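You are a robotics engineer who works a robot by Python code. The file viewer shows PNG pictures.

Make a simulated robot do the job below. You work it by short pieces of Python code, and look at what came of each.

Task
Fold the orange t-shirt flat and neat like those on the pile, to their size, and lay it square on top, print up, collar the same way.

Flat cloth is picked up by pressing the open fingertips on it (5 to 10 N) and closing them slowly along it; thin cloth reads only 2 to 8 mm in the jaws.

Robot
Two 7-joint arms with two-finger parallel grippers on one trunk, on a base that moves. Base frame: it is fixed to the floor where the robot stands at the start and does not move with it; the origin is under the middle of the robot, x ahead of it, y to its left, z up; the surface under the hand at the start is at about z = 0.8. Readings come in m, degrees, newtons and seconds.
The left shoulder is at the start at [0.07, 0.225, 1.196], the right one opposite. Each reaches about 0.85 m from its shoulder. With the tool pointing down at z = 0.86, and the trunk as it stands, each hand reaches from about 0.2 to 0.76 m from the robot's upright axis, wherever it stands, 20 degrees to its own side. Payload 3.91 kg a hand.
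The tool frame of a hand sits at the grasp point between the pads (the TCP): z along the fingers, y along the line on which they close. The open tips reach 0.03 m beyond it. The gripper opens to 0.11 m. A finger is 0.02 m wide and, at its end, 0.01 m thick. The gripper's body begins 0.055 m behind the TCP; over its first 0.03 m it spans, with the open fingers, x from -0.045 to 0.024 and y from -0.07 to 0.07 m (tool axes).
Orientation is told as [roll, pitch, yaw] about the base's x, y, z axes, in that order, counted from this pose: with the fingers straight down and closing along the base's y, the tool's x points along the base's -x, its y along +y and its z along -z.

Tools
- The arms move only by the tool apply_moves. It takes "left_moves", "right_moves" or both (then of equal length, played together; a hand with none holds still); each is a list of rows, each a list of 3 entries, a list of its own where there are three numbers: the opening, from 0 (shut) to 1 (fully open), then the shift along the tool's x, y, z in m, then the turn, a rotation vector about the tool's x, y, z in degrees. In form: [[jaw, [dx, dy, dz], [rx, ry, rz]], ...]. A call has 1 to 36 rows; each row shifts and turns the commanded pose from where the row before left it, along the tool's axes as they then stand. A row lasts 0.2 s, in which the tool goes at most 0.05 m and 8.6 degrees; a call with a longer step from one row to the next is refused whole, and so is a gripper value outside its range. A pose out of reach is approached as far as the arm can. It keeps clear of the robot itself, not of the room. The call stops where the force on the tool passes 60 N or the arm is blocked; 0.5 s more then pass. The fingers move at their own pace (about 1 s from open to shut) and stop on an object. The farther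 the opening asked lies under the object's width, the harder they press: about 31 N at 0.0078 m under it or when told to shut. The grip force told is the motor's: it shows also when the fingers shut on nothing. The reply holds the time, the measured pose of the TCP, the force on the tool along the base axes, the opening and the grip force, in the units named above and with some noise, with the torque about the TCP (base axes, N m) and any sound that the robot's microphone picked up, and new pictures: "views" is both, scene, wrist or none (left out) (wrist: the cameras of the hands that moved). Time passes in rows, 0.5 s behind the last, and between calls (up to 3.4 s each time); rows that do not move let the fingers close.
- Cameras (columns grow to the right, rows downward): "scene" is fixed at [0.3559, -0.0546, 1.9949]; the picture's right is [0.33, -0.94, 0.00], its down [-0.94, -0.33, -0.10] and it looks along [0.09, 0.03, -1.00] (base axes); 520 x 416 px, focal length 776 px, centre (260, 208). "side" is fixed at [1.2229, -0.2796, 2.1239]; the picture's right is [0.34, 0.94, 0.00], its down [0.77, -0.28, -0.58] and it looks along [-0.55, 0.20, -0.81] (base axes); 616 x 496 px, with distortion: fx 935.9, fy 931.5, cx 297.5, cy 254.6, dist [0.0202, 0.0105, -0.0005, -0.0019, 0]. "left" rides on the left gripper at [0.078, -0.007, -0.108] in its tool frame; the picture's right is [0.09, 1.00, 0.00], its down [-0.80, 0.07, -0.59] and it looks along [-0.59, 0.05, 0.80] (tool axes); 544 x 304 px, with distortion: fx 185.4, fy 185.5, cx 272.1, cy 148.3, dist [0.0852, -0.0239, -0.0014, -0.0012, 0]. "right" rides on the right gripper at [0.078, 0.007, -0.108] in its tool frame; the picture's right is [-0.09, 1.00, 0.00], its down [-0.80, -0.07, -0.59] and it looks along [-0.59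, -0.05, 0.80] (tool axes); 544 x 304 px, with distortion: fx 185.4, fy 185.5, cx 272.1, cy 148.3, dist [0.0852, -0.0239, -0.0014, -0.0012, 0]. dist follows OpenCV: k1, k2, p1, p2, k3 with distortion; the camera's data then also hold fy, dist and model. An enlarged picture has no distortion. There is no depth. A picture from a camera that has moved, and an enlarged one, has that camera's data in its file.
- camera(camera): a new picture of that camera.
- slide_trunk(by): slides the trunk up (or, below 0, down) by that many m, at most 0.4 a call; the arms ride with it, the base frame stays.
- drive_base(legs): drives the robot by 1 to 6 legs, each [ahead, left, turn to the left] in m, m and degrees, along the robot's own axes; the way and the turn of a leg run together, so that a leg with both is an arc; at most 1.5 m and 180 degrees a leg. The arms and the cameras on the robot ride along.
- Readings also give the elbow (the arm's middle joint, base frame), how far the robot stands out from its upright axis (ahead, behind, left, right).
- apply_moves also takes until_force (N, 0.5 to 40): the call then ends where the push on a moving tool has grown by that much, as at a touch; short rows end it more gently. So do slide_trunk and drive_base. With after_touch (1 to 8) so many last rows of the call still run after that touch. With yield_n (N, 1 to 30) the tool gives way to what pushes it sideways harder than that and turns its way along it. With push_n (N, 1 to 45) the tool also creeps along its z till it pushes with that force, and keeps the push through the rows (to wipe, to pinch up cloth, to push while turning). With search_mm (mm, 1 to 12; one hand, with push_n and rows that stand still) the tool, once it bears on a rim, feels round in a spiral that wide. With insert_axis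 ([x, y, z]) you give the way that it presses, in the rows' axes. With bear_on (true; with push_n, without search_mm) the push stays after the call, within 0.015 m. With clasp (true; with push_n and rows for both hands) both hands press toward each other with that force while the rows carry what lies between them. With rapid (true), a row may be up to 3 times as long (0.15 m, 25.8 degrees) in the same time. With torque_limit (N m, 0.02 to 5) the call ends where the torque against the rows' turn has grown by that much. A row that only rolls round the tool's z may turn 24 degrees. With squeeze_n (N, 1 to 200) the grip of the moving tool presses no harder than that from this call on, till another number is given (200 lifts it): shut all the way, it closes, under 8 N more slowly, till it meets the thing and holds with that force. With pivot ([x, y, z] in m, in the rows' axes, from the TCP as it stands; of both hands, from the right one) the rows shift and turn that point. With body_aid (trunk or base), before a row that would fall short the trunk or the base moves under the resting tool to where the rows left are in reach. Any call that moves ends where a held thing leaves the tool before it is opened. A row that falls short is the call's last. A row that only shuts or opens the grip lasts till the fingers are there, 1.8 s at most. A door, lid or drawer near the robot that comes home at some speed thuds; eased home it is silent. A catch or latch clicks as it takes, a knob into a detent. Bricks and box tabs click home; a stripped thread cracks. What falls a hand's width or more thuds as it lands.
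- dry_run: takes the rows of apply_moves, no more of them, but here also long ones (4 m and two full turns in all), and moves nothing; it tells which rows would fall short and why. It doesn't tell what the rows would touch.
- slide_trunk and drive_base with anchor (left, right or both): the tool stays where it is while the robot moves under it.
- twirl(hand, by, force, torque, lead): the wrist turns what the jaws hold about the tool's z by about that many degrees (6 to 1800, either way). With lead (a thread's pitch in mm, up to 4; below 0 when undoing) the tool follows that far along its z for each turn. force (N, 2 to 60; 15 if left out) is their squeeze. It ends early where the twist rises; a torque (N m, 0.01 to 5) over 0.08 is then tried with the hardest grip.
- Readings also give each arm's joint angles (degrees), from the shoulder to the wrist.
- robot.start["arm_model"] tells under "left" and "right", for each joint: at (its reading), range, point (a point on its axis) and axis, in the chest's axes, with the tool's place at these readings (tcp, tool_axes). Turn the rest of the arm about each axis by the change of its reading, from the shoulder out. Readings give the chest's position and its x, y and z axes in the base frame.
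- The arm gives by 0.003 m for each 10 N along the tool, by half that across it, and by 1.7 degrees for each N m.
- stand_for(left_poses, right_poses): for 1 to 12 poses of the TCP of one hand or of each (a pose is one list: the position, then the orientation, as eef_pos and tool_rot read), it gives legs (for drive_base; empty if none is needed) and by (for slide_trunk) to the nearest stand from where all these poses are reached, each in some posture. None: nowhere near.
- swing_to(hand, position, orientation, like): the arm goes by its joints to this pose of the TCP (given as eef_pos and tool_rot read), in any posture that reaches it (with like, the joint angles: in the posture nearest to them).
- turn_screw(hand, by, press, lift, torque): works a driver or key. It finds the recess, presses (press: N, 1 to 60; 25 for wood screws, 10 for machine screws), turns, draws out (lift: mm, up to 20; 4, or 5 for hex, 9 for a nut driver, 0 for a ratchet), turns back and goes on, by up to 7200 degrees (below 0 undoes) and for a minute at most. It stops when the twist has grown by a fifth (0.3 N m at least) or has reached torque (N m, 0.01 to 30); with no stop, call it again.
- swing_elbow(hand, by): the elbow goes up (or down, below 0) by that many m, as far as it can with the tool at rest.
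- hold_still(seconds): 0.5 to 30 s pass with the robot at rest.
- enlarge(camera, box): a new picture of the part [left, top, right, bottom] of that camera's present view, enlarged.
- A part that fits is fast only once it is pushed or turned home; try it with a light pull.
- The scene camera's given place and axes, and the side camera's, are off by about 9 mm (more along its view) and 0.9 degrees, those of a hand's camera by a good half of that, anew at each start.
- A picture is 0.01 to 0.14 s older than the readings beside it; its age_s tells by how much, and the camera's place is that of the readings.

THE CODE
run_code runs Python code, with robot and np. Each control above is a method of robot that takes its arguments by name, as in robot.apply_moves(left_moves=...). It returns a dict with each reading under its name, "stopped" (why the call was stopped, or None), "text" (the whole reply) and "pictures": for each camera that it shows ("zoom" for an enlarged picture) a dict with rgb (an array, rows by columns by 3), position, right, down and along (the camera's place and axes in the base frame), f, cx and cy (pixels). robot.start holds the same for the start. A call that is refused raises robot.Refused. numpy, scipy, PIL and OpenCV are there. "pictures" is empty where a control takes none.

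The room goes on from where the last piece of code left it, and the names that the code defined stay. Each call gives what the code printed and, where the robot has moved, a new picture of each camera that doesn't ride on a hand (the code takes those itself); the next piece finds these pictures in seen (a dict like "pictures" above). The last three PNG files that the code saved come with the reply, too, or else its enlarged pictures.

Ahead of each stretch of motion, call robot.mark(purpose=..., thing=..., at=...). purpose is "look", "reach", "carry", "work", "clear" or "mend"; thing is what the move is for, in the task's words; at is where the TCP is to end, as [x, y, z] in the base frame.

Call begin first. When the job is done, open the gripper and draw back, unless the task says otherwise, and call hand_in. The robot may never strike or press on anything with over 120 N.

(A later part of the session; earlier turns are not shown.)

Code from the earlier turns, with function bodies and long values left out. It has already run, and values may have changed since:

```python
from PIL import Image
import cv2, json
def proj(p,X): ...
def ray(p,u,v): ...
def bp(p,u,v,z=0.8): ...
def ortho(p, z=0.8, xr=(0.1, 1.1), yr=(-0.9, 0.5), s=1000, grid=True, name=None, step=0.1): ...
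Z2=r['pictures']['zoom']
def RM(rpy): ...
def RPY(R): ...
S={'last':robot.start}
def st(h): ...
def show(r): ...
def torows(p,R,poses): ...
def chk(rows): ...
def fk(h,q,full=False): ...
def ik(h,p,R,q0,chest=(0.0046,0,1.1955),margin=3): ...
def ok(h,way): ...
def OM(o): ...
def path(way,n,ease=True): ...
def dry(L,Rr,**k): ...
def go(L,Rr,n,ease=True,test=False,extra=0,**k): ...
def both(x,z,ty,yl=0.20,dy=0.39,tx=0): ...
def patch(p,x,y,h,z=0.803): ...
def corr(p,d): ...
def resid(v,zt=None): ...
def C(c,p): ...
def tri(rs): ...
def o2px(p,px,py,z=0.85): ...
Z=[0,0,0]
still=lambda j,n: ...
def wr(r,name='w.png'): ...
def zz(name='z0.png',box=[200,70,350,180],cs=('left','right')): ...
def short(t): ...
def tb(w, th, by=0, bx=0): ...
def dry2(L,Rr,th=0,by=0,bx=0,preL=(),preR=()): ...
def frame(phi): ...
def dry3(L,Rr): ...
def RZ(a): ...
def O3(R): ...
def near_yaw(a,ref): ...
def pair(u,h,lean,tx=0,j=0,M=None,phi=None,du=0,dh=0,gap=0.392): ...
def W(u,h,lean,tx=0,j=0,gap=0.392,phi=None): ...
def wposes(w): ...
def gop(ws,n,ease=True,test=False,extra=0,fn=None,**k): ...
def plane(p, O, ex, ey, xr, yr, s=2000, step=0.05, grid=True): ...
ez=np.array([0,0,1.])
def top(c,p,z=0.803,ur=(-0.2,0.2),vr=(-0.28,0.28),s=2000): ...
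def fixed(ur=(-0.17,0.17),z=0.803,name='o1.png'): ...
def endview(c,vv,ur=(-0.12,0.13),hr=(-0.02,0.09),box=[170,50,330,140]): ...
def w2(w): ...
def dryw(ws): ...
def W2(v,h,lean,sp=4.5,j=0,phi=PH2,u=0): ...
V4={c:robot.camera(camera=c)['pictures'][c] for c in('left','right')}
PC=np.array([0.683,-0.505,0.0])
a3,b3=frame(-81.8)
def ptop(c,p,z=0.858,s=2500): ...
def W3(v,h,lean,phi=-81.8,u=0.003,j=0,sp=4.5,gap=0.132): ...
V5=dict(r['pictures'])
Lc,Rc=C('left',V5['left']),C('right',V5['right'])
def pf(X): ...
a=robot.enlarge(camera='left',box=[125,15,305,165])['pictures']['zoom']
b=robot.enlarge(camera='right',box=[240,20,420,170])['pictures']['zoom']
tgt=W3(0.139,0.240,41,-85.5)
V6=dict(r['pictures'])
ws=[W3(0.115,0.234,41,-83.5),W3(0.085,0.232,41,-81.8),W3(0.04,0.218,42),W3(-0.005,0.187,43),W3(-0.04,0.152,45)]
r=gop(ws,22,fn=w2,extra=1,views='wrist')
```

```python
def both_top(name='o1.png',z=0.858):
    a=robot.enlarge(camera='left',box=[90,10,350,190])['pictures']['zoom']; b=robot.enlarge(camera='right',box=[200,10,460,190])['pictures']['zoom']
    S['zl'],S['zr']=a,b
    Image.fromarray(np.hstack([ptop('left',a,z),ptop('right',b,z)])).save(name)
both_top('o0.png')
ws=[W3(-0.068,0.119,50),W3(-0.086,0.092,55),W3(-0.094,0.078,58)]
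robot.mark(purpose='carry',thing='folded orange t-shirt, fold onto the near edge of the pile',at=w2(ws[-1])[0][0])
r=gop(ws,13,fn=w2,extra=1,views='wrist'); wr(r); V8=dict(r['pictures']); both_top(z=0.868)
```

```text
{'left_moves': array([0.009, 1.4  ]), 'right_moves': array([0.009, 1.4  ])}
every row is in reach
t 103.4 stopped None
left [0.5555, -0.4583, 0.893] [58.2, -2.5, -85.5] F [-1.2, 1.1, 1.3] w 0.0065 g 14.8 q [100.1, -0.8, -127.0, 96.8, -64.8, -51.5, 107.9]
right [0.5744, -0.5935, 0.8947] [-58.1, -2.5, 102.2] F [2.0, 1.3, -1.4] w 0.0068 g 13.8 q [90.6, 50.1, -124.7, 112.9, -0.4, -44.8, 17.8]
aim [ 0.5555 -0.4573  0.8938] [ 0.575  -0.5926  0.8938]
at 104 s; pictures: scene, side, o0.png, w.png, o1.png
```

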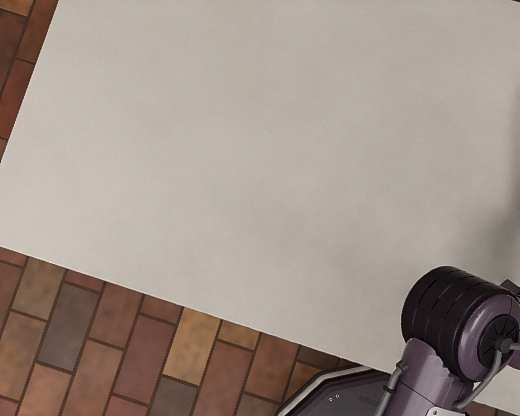

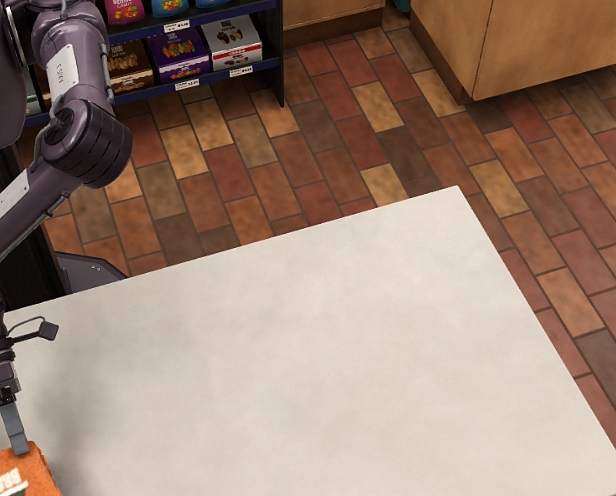

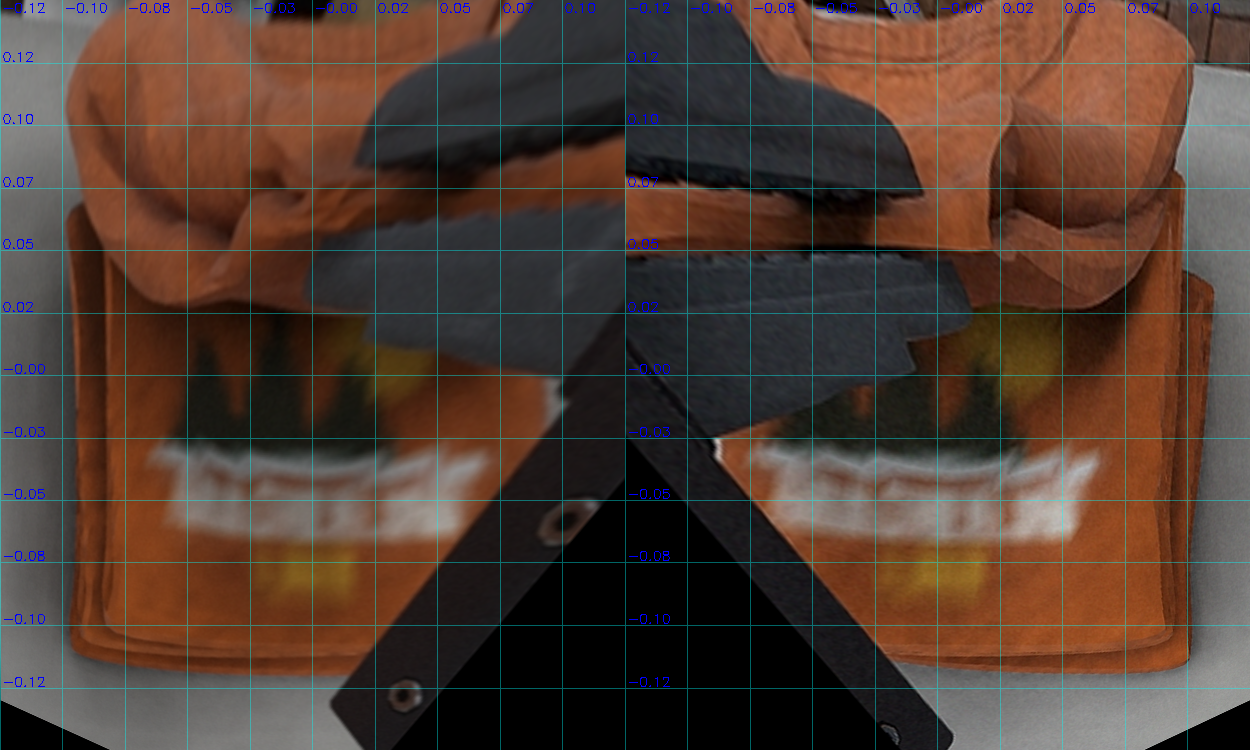

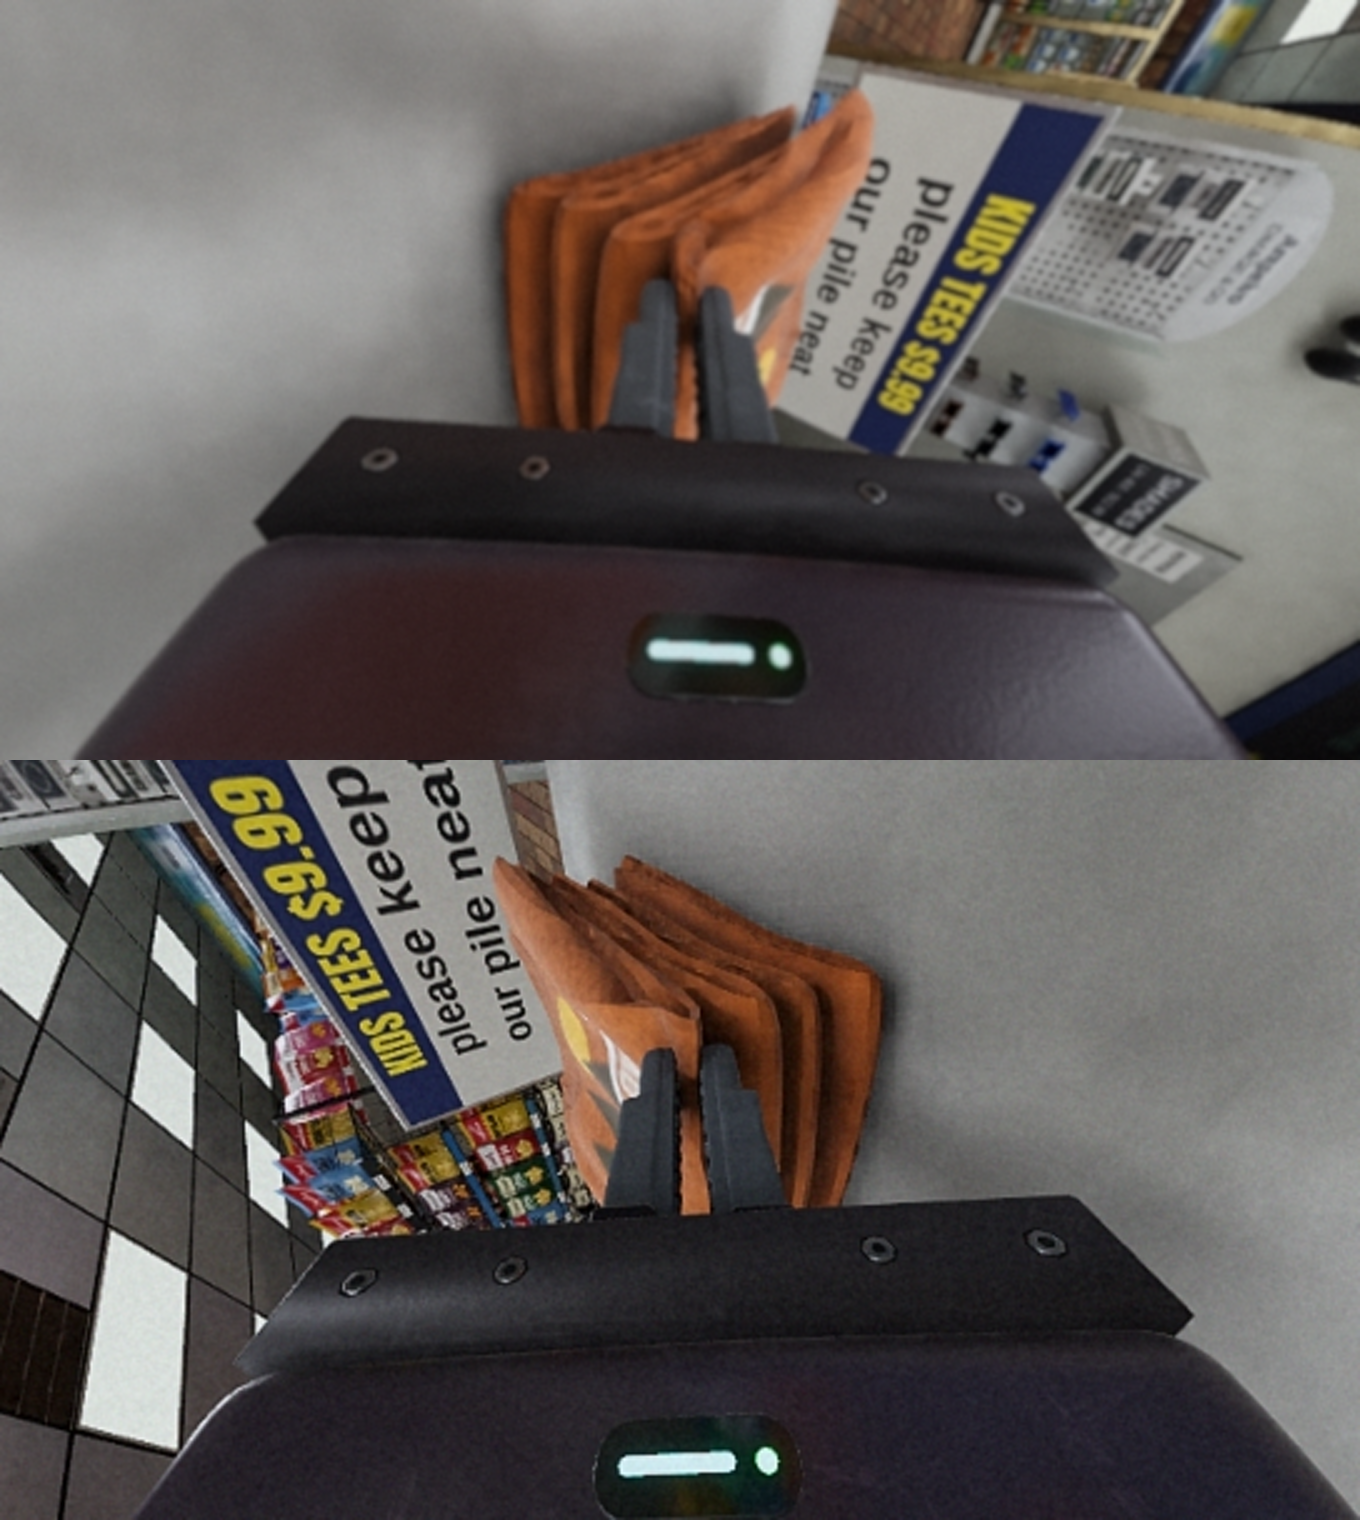

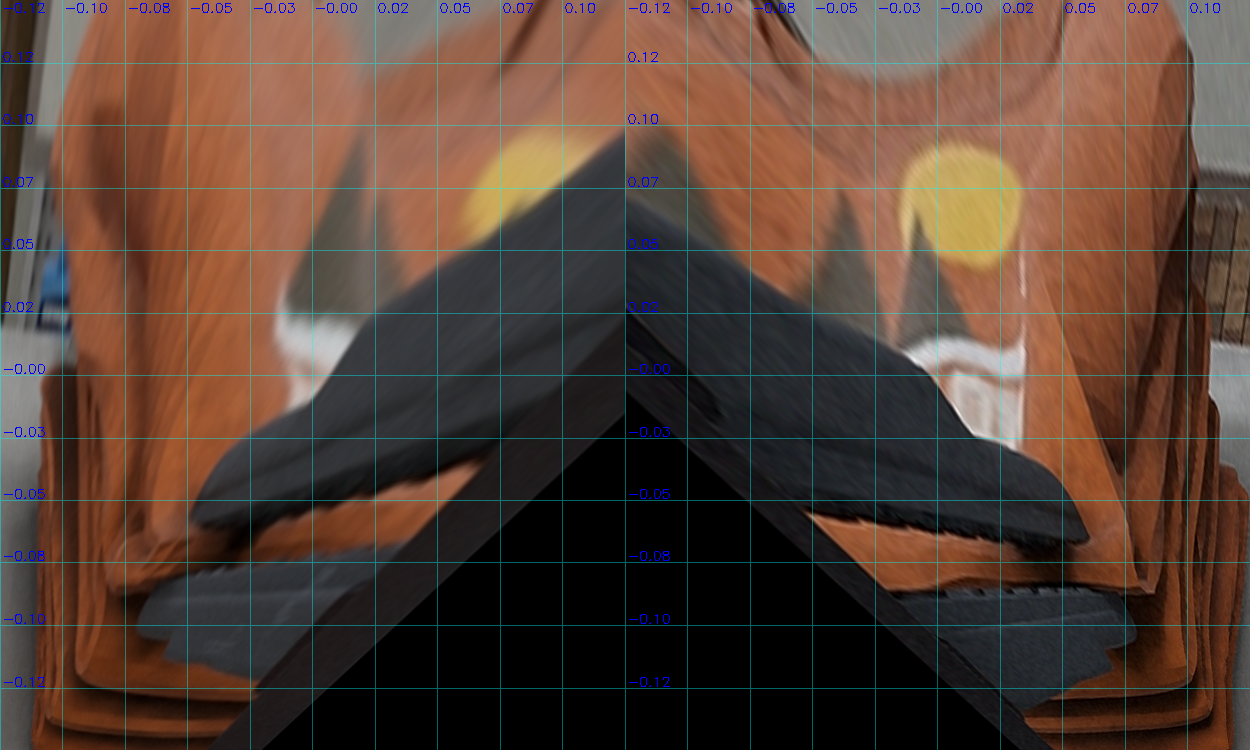

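```python
a=robot.enlarge(camera='left',box=[180,20,400,175])['pictures']['zoom']; b=robot.enlarge(camera='right',box=[170,25,390,180])['pictures']['zoom']
Image.fromarray(np.vstack([cv2.resize(z['rgb'],None,fx=2.5,fy=2.5,interpolation=cv2.INTER_CUBIC) for z in(a,b)])).save('z0.png')
ZA,ZB=a,b
# side elevations on the pile's left and right faces
l=plane(C('left',a),PC-0.086*a3,b3,ez,(-0.15,0.15),(0.79,0.92),4000,0.02); rr=plane(C('right',b),PC+0.091*a3,b3,ez,(-0.15,0.15),(0.79,0.92),4000,0.02)
Image.fromarray(np.vstack([l,rr])).save('o1.png')
s_=robot.enlarge(camera='side',box=[0,416,100,496])['pictures']['zoom']
Image.fromarray(np.hstack([ptop('side',s_,0.875),ptop('side',Z2,0.858)])).save('o2.png')
```

```text
at 104 s; pictures: z0.png, o1.png, o2.png
```

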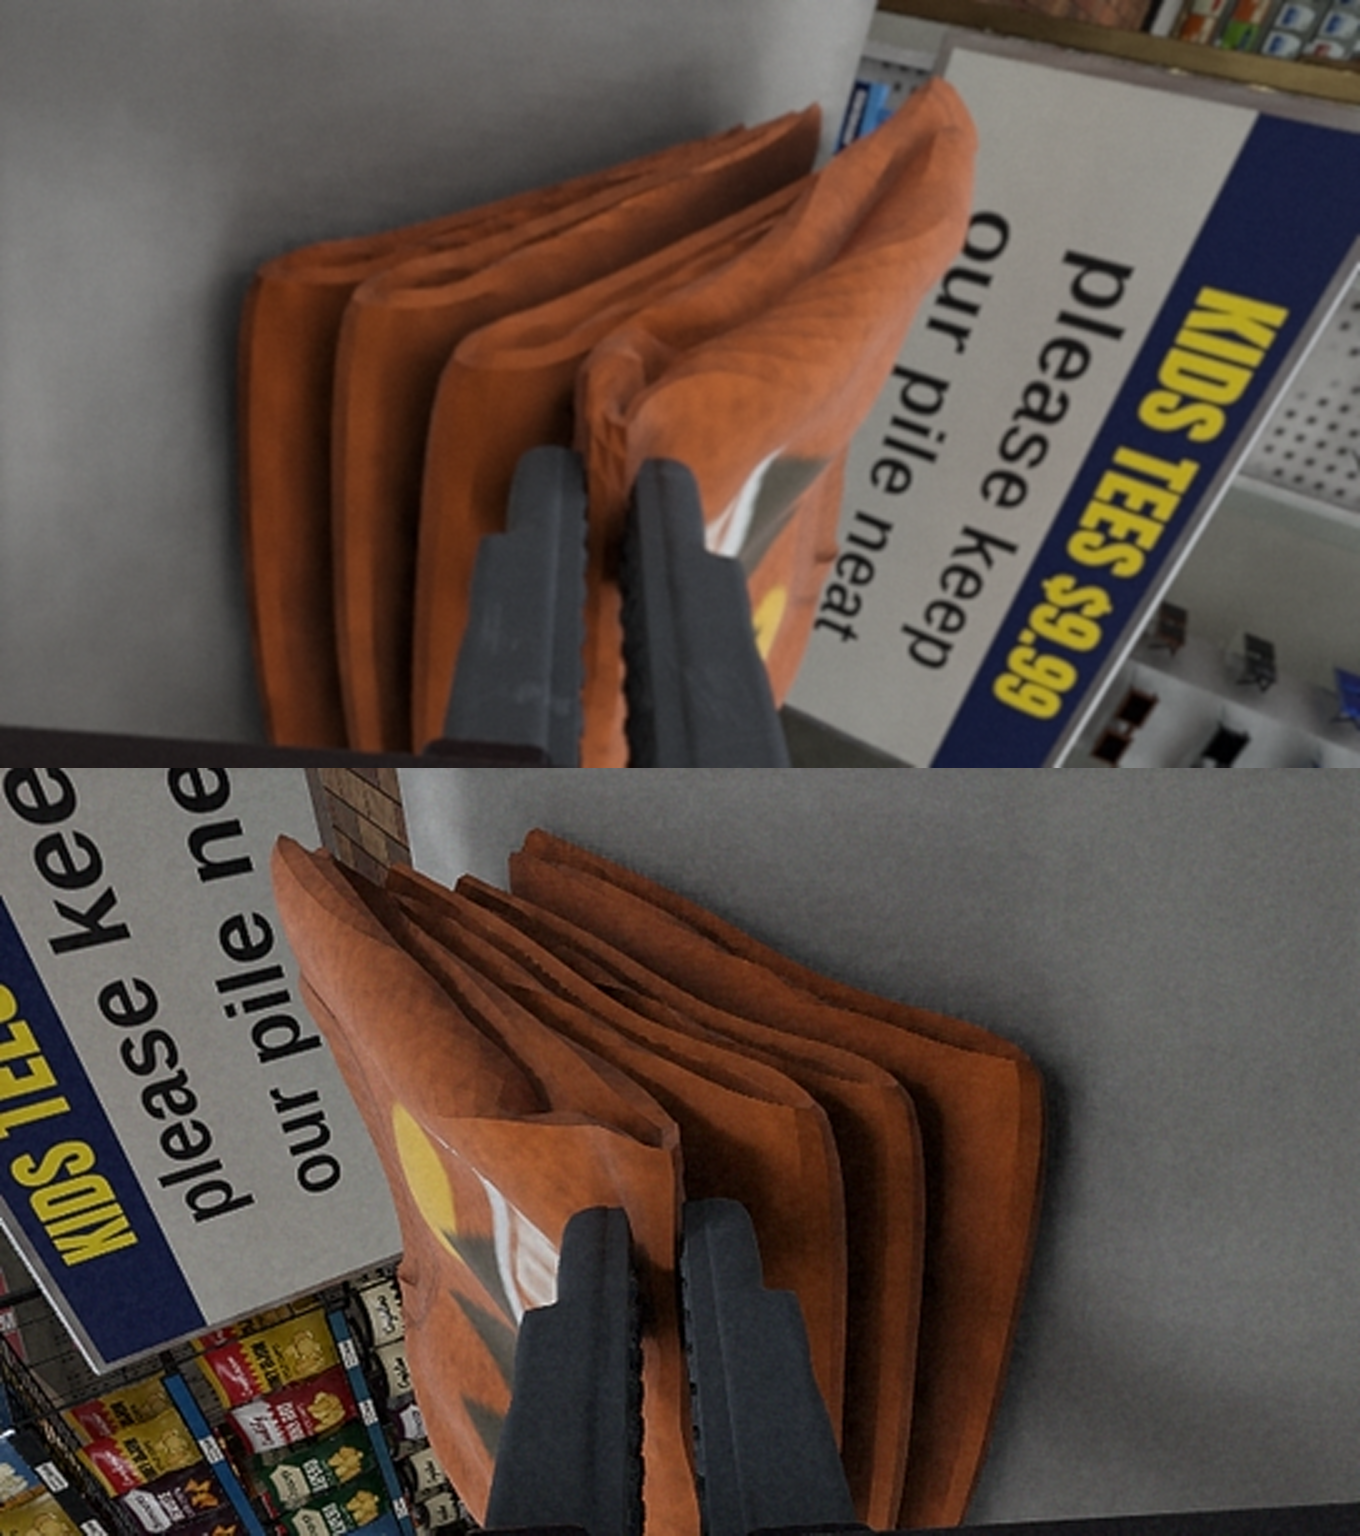

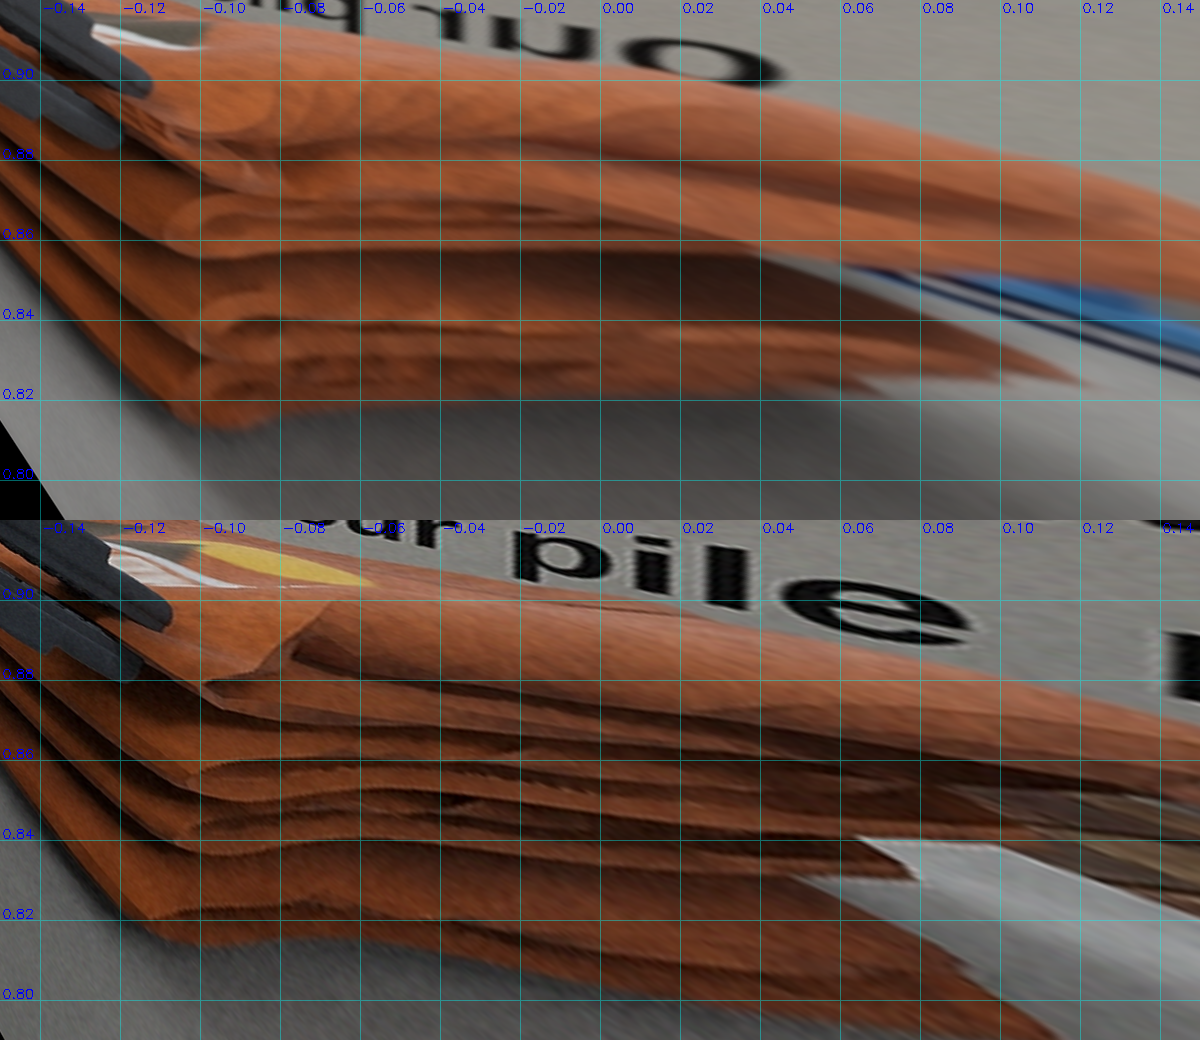

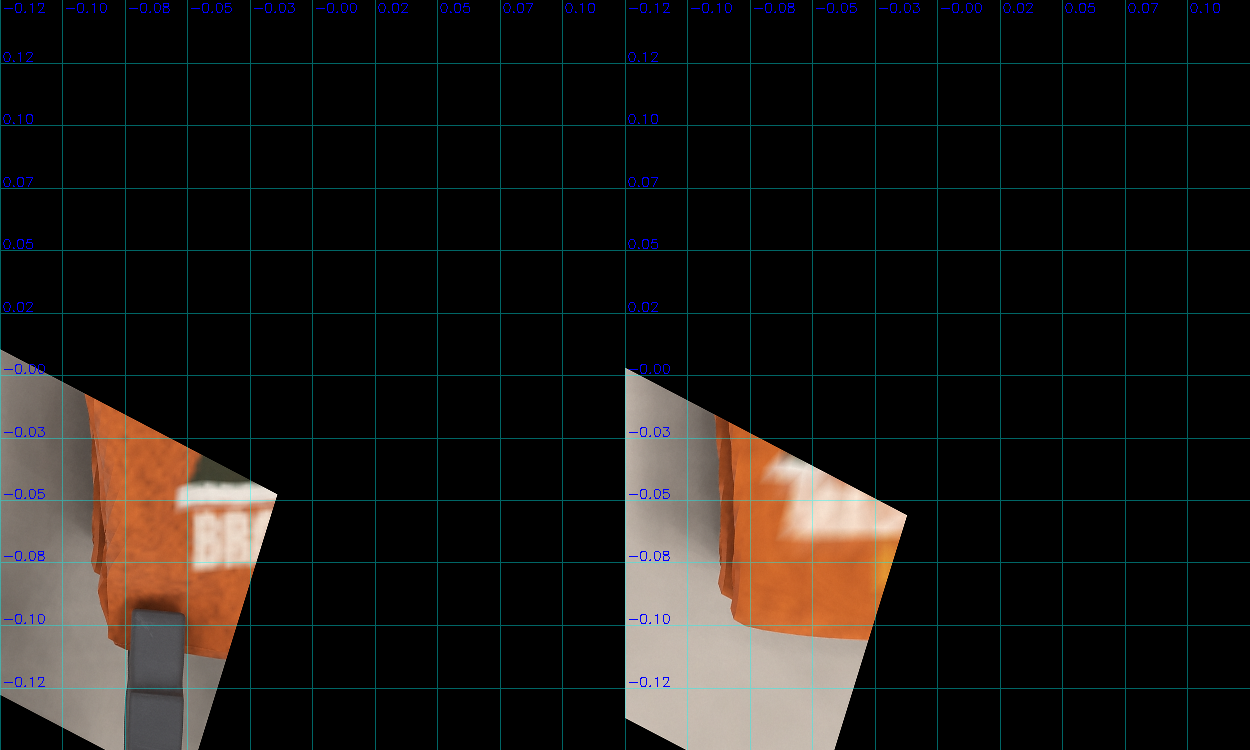

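```python
La,Rb=C('left',ZA),C('right',ZB)
for nm,l in {'sun':[(La,(769/2.5,622/2.5)),(Rb,(424/2.5,(1168-768)/2.5))],'tree':[(La,(829/2.5,459/2.5)),(Rb,(462/2.5,(1408-768)/2.5))],'collarL':[(La,(836/2.5,556/2.5)),(Rb,(400/2.5,(1275-768)/2.5))]}.items():
    X,e=tri(l); print(nm,pf(X),np.round(e,4))
print('cams',pf(La['position']),pf(Rb['position']))
for zt in(0.86,0.865,0.87,0.875,0.88):
    print(zt,'shL',pf(bp(La,935/2.5,78/2.5,zt)),'| shR',pf(bp(Rb,283/2.5,67/2.5,zt)),'| hemR',pf(bp(Rb,325/2.5,82/2.5,zt)))
```

```text
sun u 0.038 v 0.020 z 0.882 (x 0.709) [0.0014 0.0014]
tree u -0.031 v 0.004 z 0.891 (x 0.683) [0.0009 0.0009]
collarL u 0.008 v 0.023 z 0.895 (x 0.707) [0.0009 0.0009]
cams u -0.148 v -0.213 z 0.942 (x 0.451) u 0.156 v -0.207 z 0.944 (x 0.500)
0.86 shL u -0.099 v 0.120 z 0.860 (x 0.788) | shR u 0.096 v 0.157 z 0.860 (x 0.853) | hemR u 0.098 v 0.111 z 0.860 (x 0.807)
0.865 shL u -0.102 v 0.100 z 0.865 (x 0.767) | shR u 0.100 v 0.136 z 0.865 (x 0.832) | hemR u 0.102 v 0.092 z 0.865 (x 0.788)
0.87 shL u -0.105 v 0.080 z 0.870 (x 0.747) | shR u 0.103 v 0.114 z 0.870 (x 0.811) | hemR u 0.105 v 0.073 z 0.870 (x 0.770)
0.875 shL u -0.108 v 0.059 z 0.875 (x 0.726) | shR u 0.107 v 0.092 z 0.875 (x 0.790) | hemR u 0.108 v 0.054 z 0.875 (x 0.752)
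0.88 shL u -0.111 v 0.039 z 0.880 (x 0.706) | shR u 0.111 v 0.071 z 0.880 (x 0.769) | hemR u 0.112 v 0.035 z 0.880 (x 0.734)
at 104 s; pictures: none, as the robot has not moved
```

```python
robot.mark(purpose='clear',thing='folded orange t-shirt on the pile',at=w2(W3(-0.06,0.21,25,gap=0.2))[0][0])
r=robot.apply_moves(left_moves=[[0.15,Z,Z]],right_moves=[[0.15,Z,Z]]); show(r)
S['w'][7]=0.15
ws=[W3(-0.118,0.083,58,j=0.16),W3(-0.14,0.105,54,j=0.18,gap=0.136),W3(-0.125,0.165,40,j=0.2,gap=0.16),W3(-0.06,0.21,25,j=0.2,gap=0.2)]
r=gop(ws,17,fn=w2,views='wrist'); wr(r); V9=dict(r['pictures'])
```

```text
t 104.6 stopped None
left [0.5553, -0.4581, 0.8932] [58.2, -2.5, -85.5] F [-2.1, 0.8, 0.3] w 0.0164 g 0.0 q [100.2, -0.8, -126.9, 96.9, -64.8, -51.5, 107.8]
right [0.5748, -0.5932, 0.8948] [-58.0, -2.5, 102.2] F [0.8, 0.8, -3.0] w 0.0166 g 0.0 q [90.6, 50.1, -124.6, 112.8, -0.7, -44.7, 18.0]
{'left_moves': array([0.016, 3.055]), 'right_moves': array([0.016, 3.055])}
every row is in reach
t 108.5 stopped None
left [0.5973, -0.4161, 1.037] [25.0, -4.4, -83.9] F [0.0, -1.8, -0.8] w 0.0205 g 0.1 q [114.1, 17.5, -107.5, 87.2, -70.6, -0.1, 77.2]
right [0.6261, -0.6191, 1.0372] [-24.8, -4.0, 100.1] F [0.5, 0.5, -1.0] w 0.0226 g 0.0 q [109.1, 37.9, -102.6, 87.7, -68.2, 1.6, 42.0]
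aim [ 0.5969 -0.417   1.0371] [ 0.6261 -0.6196  1.0371]
at 108 s; pictures: scene, side, w.png
```

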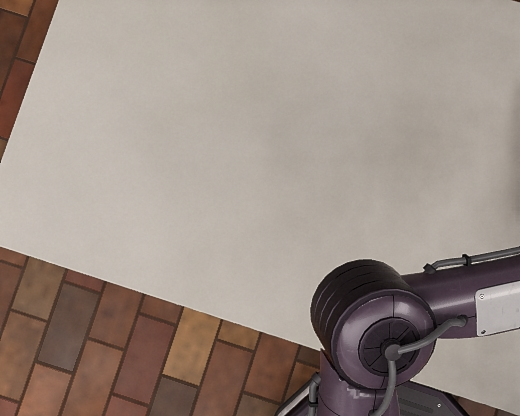

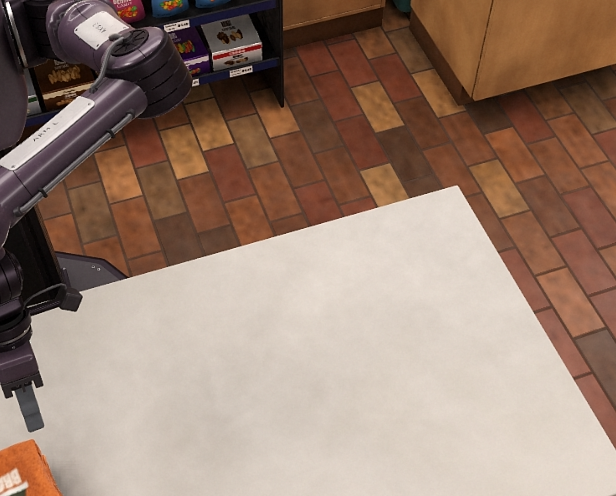

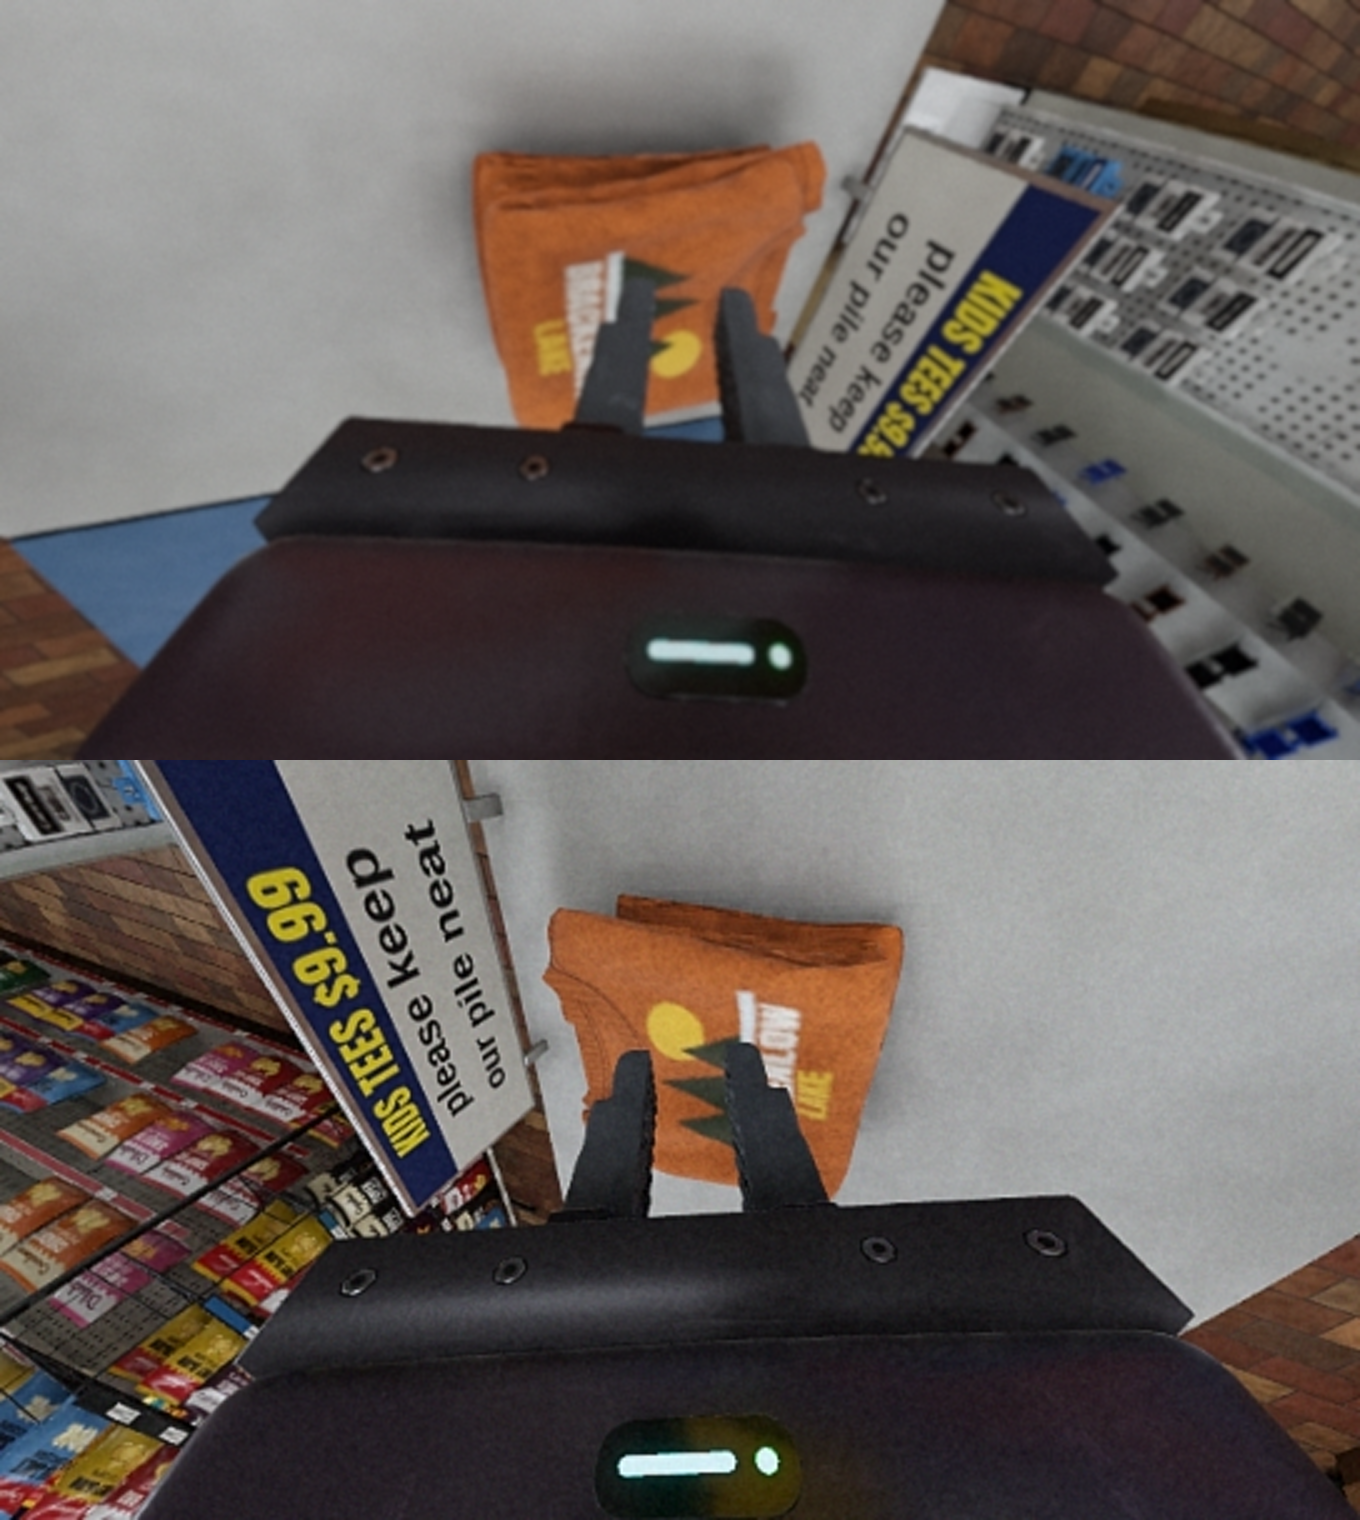

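```python
def look(bl=[175,45,345,185],br=[205,45,375,185],z=0.872):
    a=robot.enlarge(camera='left',box=bl)['pictures']['zoom']; b=robot.enlarge(camera='right',box=br)['pictures']['zoom']
    Image.fromarray(np.vstack([cv2.resize(q['rgb'],None,fx=2.5,fy=2.5,interpolation=cv2.INTER_CUBIC) for q in(a,b)])).save('z0.png')
    Image.fromarray(np.hstack([ptop('left',a,z,3000),ptop('right',b,z,3000)])).save('o1.png')
    return a,b
ZA,ZB=look()
a=robot.enlarge(camera='left',box=[260,45,340,105])['pictures']['zoom']; b=robot.enlarge(camera='right',box=[205,45,285,105])['pictures']['zoom']
Image.fromarray(np.vstack([cv2.resize(q['rgb'],None,fx=2,fy=2,interpolation=cv2.INTER_CUBIC) for q in(a,b)])).save('z1.png')
```

```text
at 108 s; pictures: z0.png, o1.png, z1.png
```

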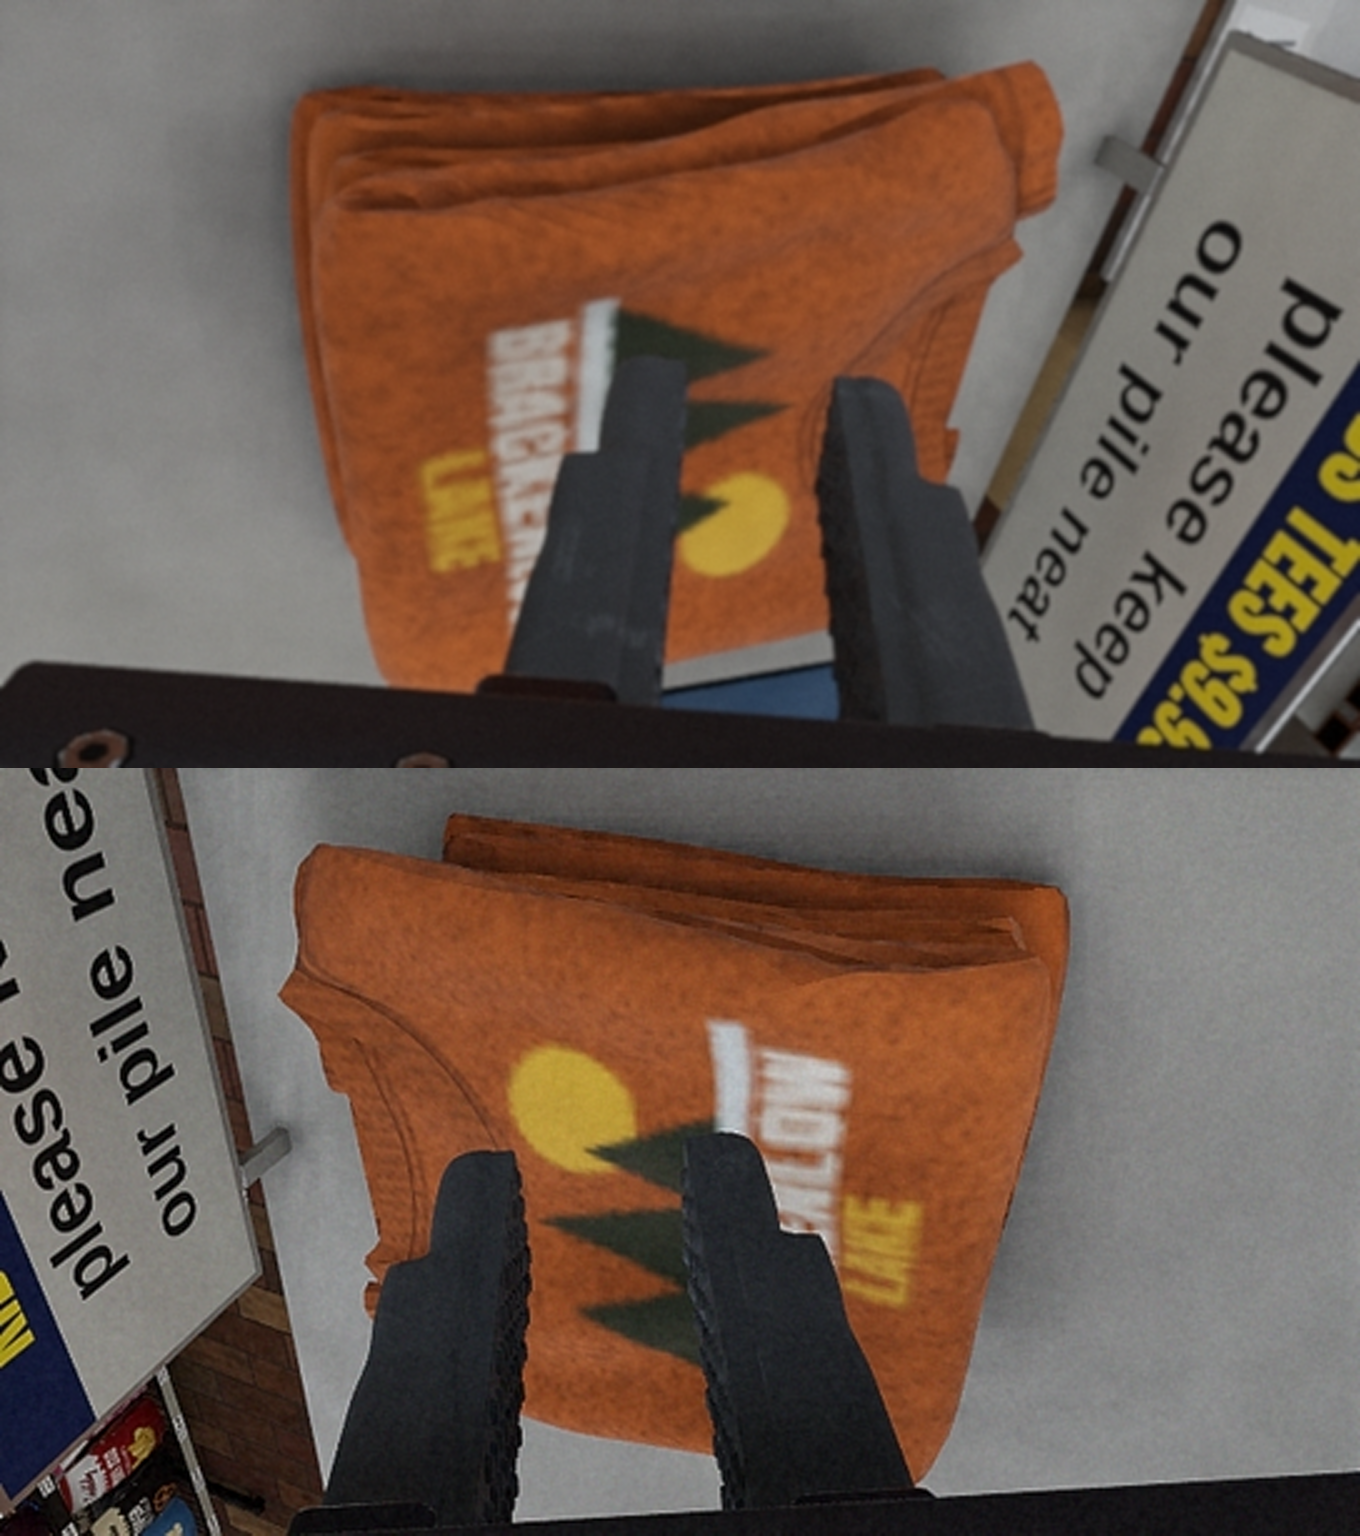

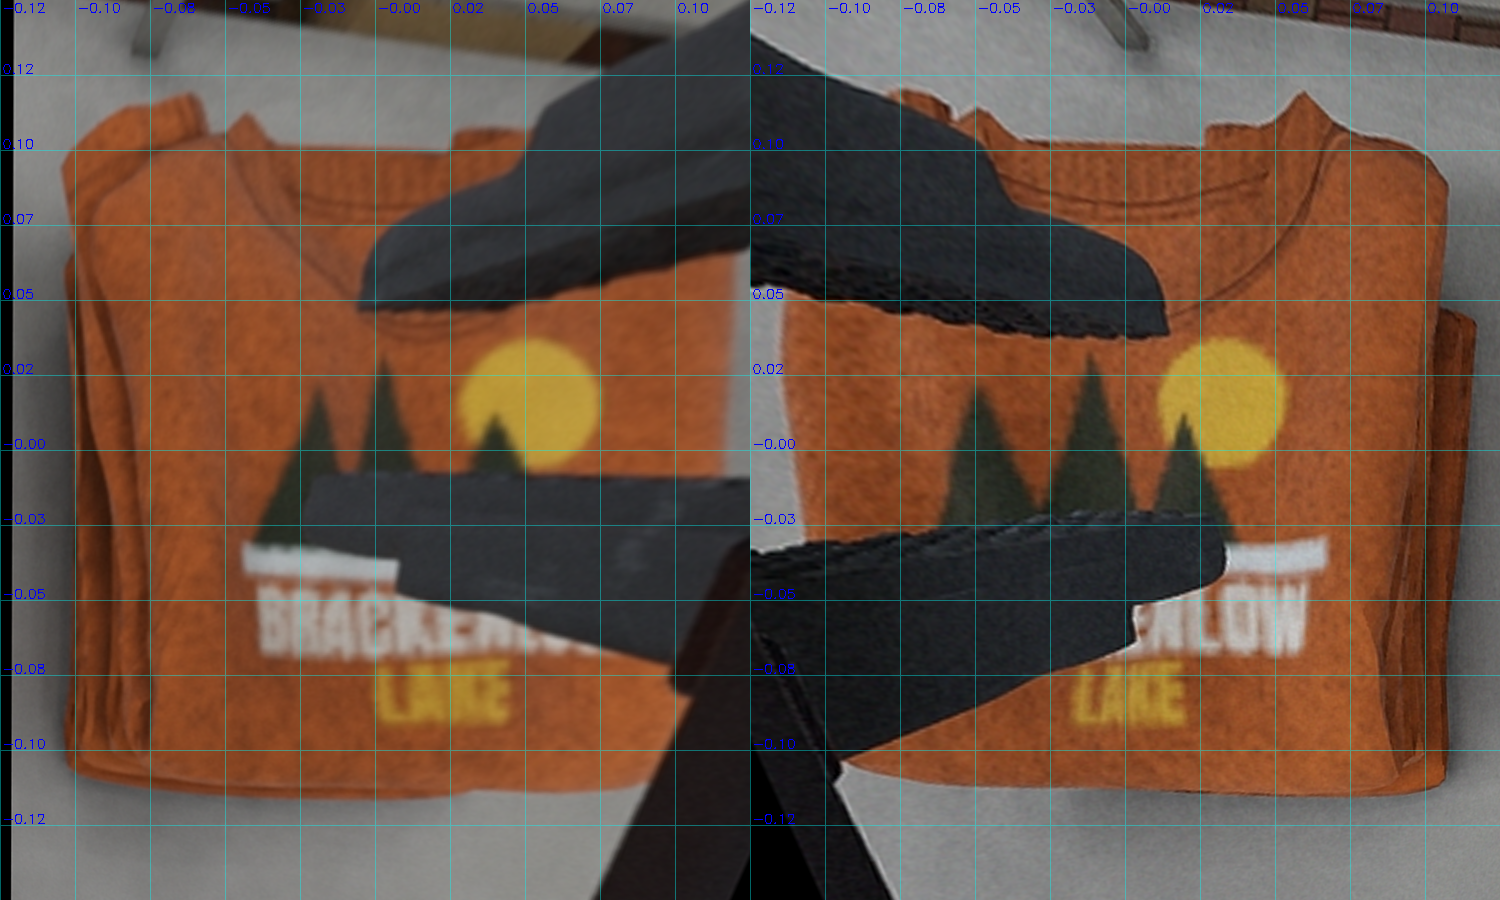

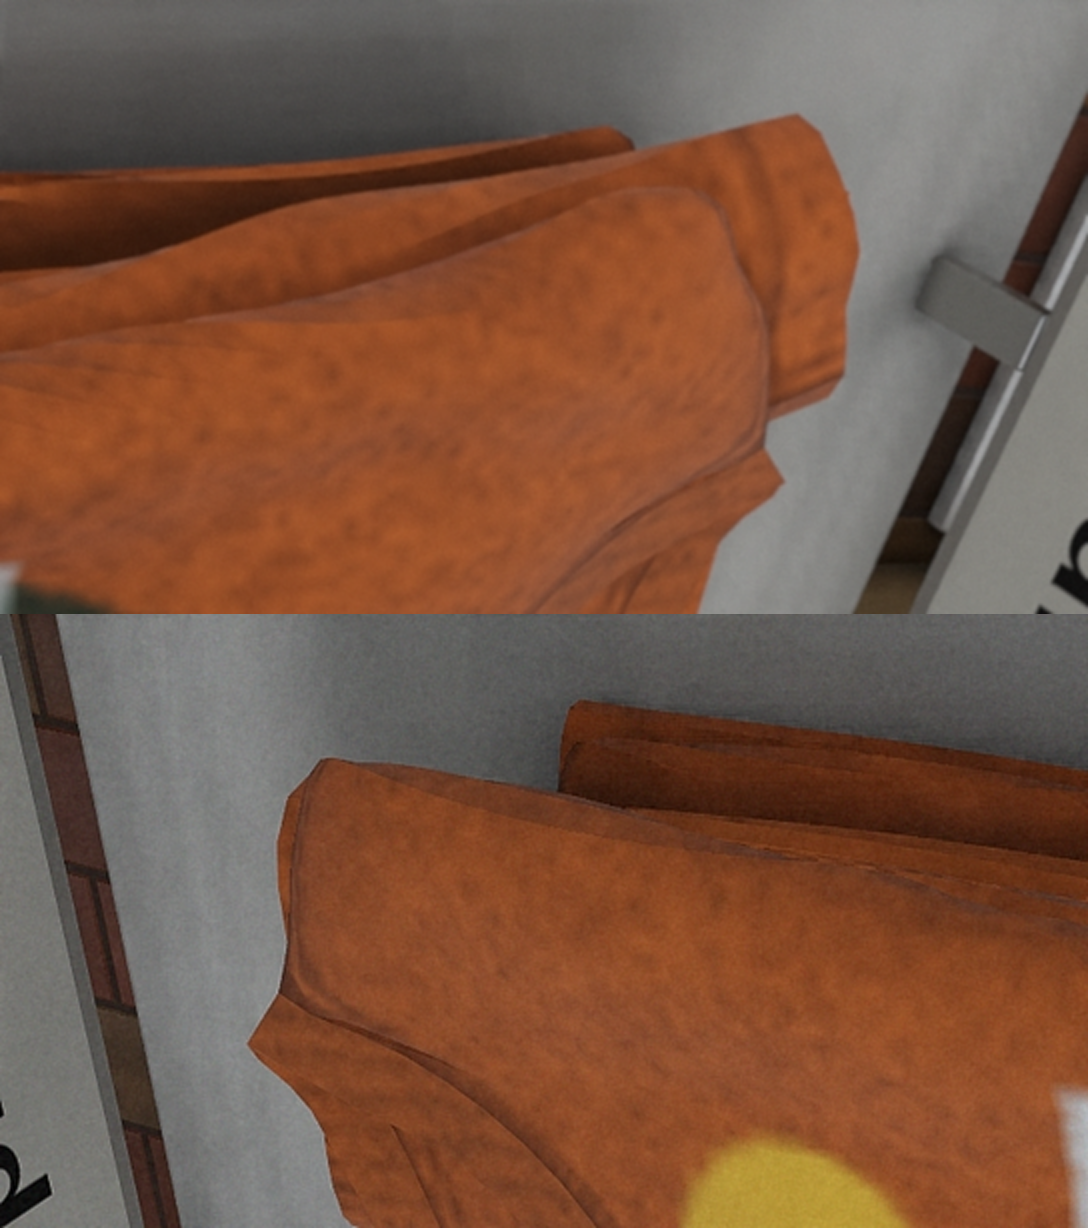

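```python
L6,R6=C('left',V6['left']),C('right',V6['right']); L4,R4=C('left',V4['left']),C('right',V4['right'])
for nm,l in {'pileR':[(L6,(443/2.5,386/2.5)),(R6,(1019/2.5,94/2.5)),(R4,(558/2.5,42/2.5))],'pileL':[(L6,(322/2.5,103/2.5)),(R6,(935/2.5,393/2.5)),(L4,(788/2.5,115/2.5))]}.items():
    X,e=tri(l); print(nm,pf(X),np.round(e,4))
for ln in(20,25,30):
    print(ln); gop([W3(0.05,0.14,ln,gap=0.25,sp=2),W3(0.08,0.064,ln,gap=0.248,sp=0),W3(0.08,0.072,ln,gap=0.17,sp=0),W3(0.06,0.15,ln,gap=0.19,sp=2)],30,fn=w2,test=True)
```

```text
pileR u 0.092 v 0.089 z 0.855 (x 0.784) [0.0011 0.0018 0.0015]
pileL u -0.085 v 0.089 z 0.858 (x 0.759) [0.0015 0.0018 0.0011]
20
{'left_moves': array([0.017, 0.701]), 'right_moves': array([0.017, 0.701])}
every row is in reach
25
{'left_moves': array([0.017, 0.457]), 'right_moves': array([0.017, 0.418])}
every row is in reach
30
{'left_moves': array([0.017, 0.709]), 'right_moves': array([0.017, 0.709])}
every row is in reach
at 108 s; pictures: scene, side
```

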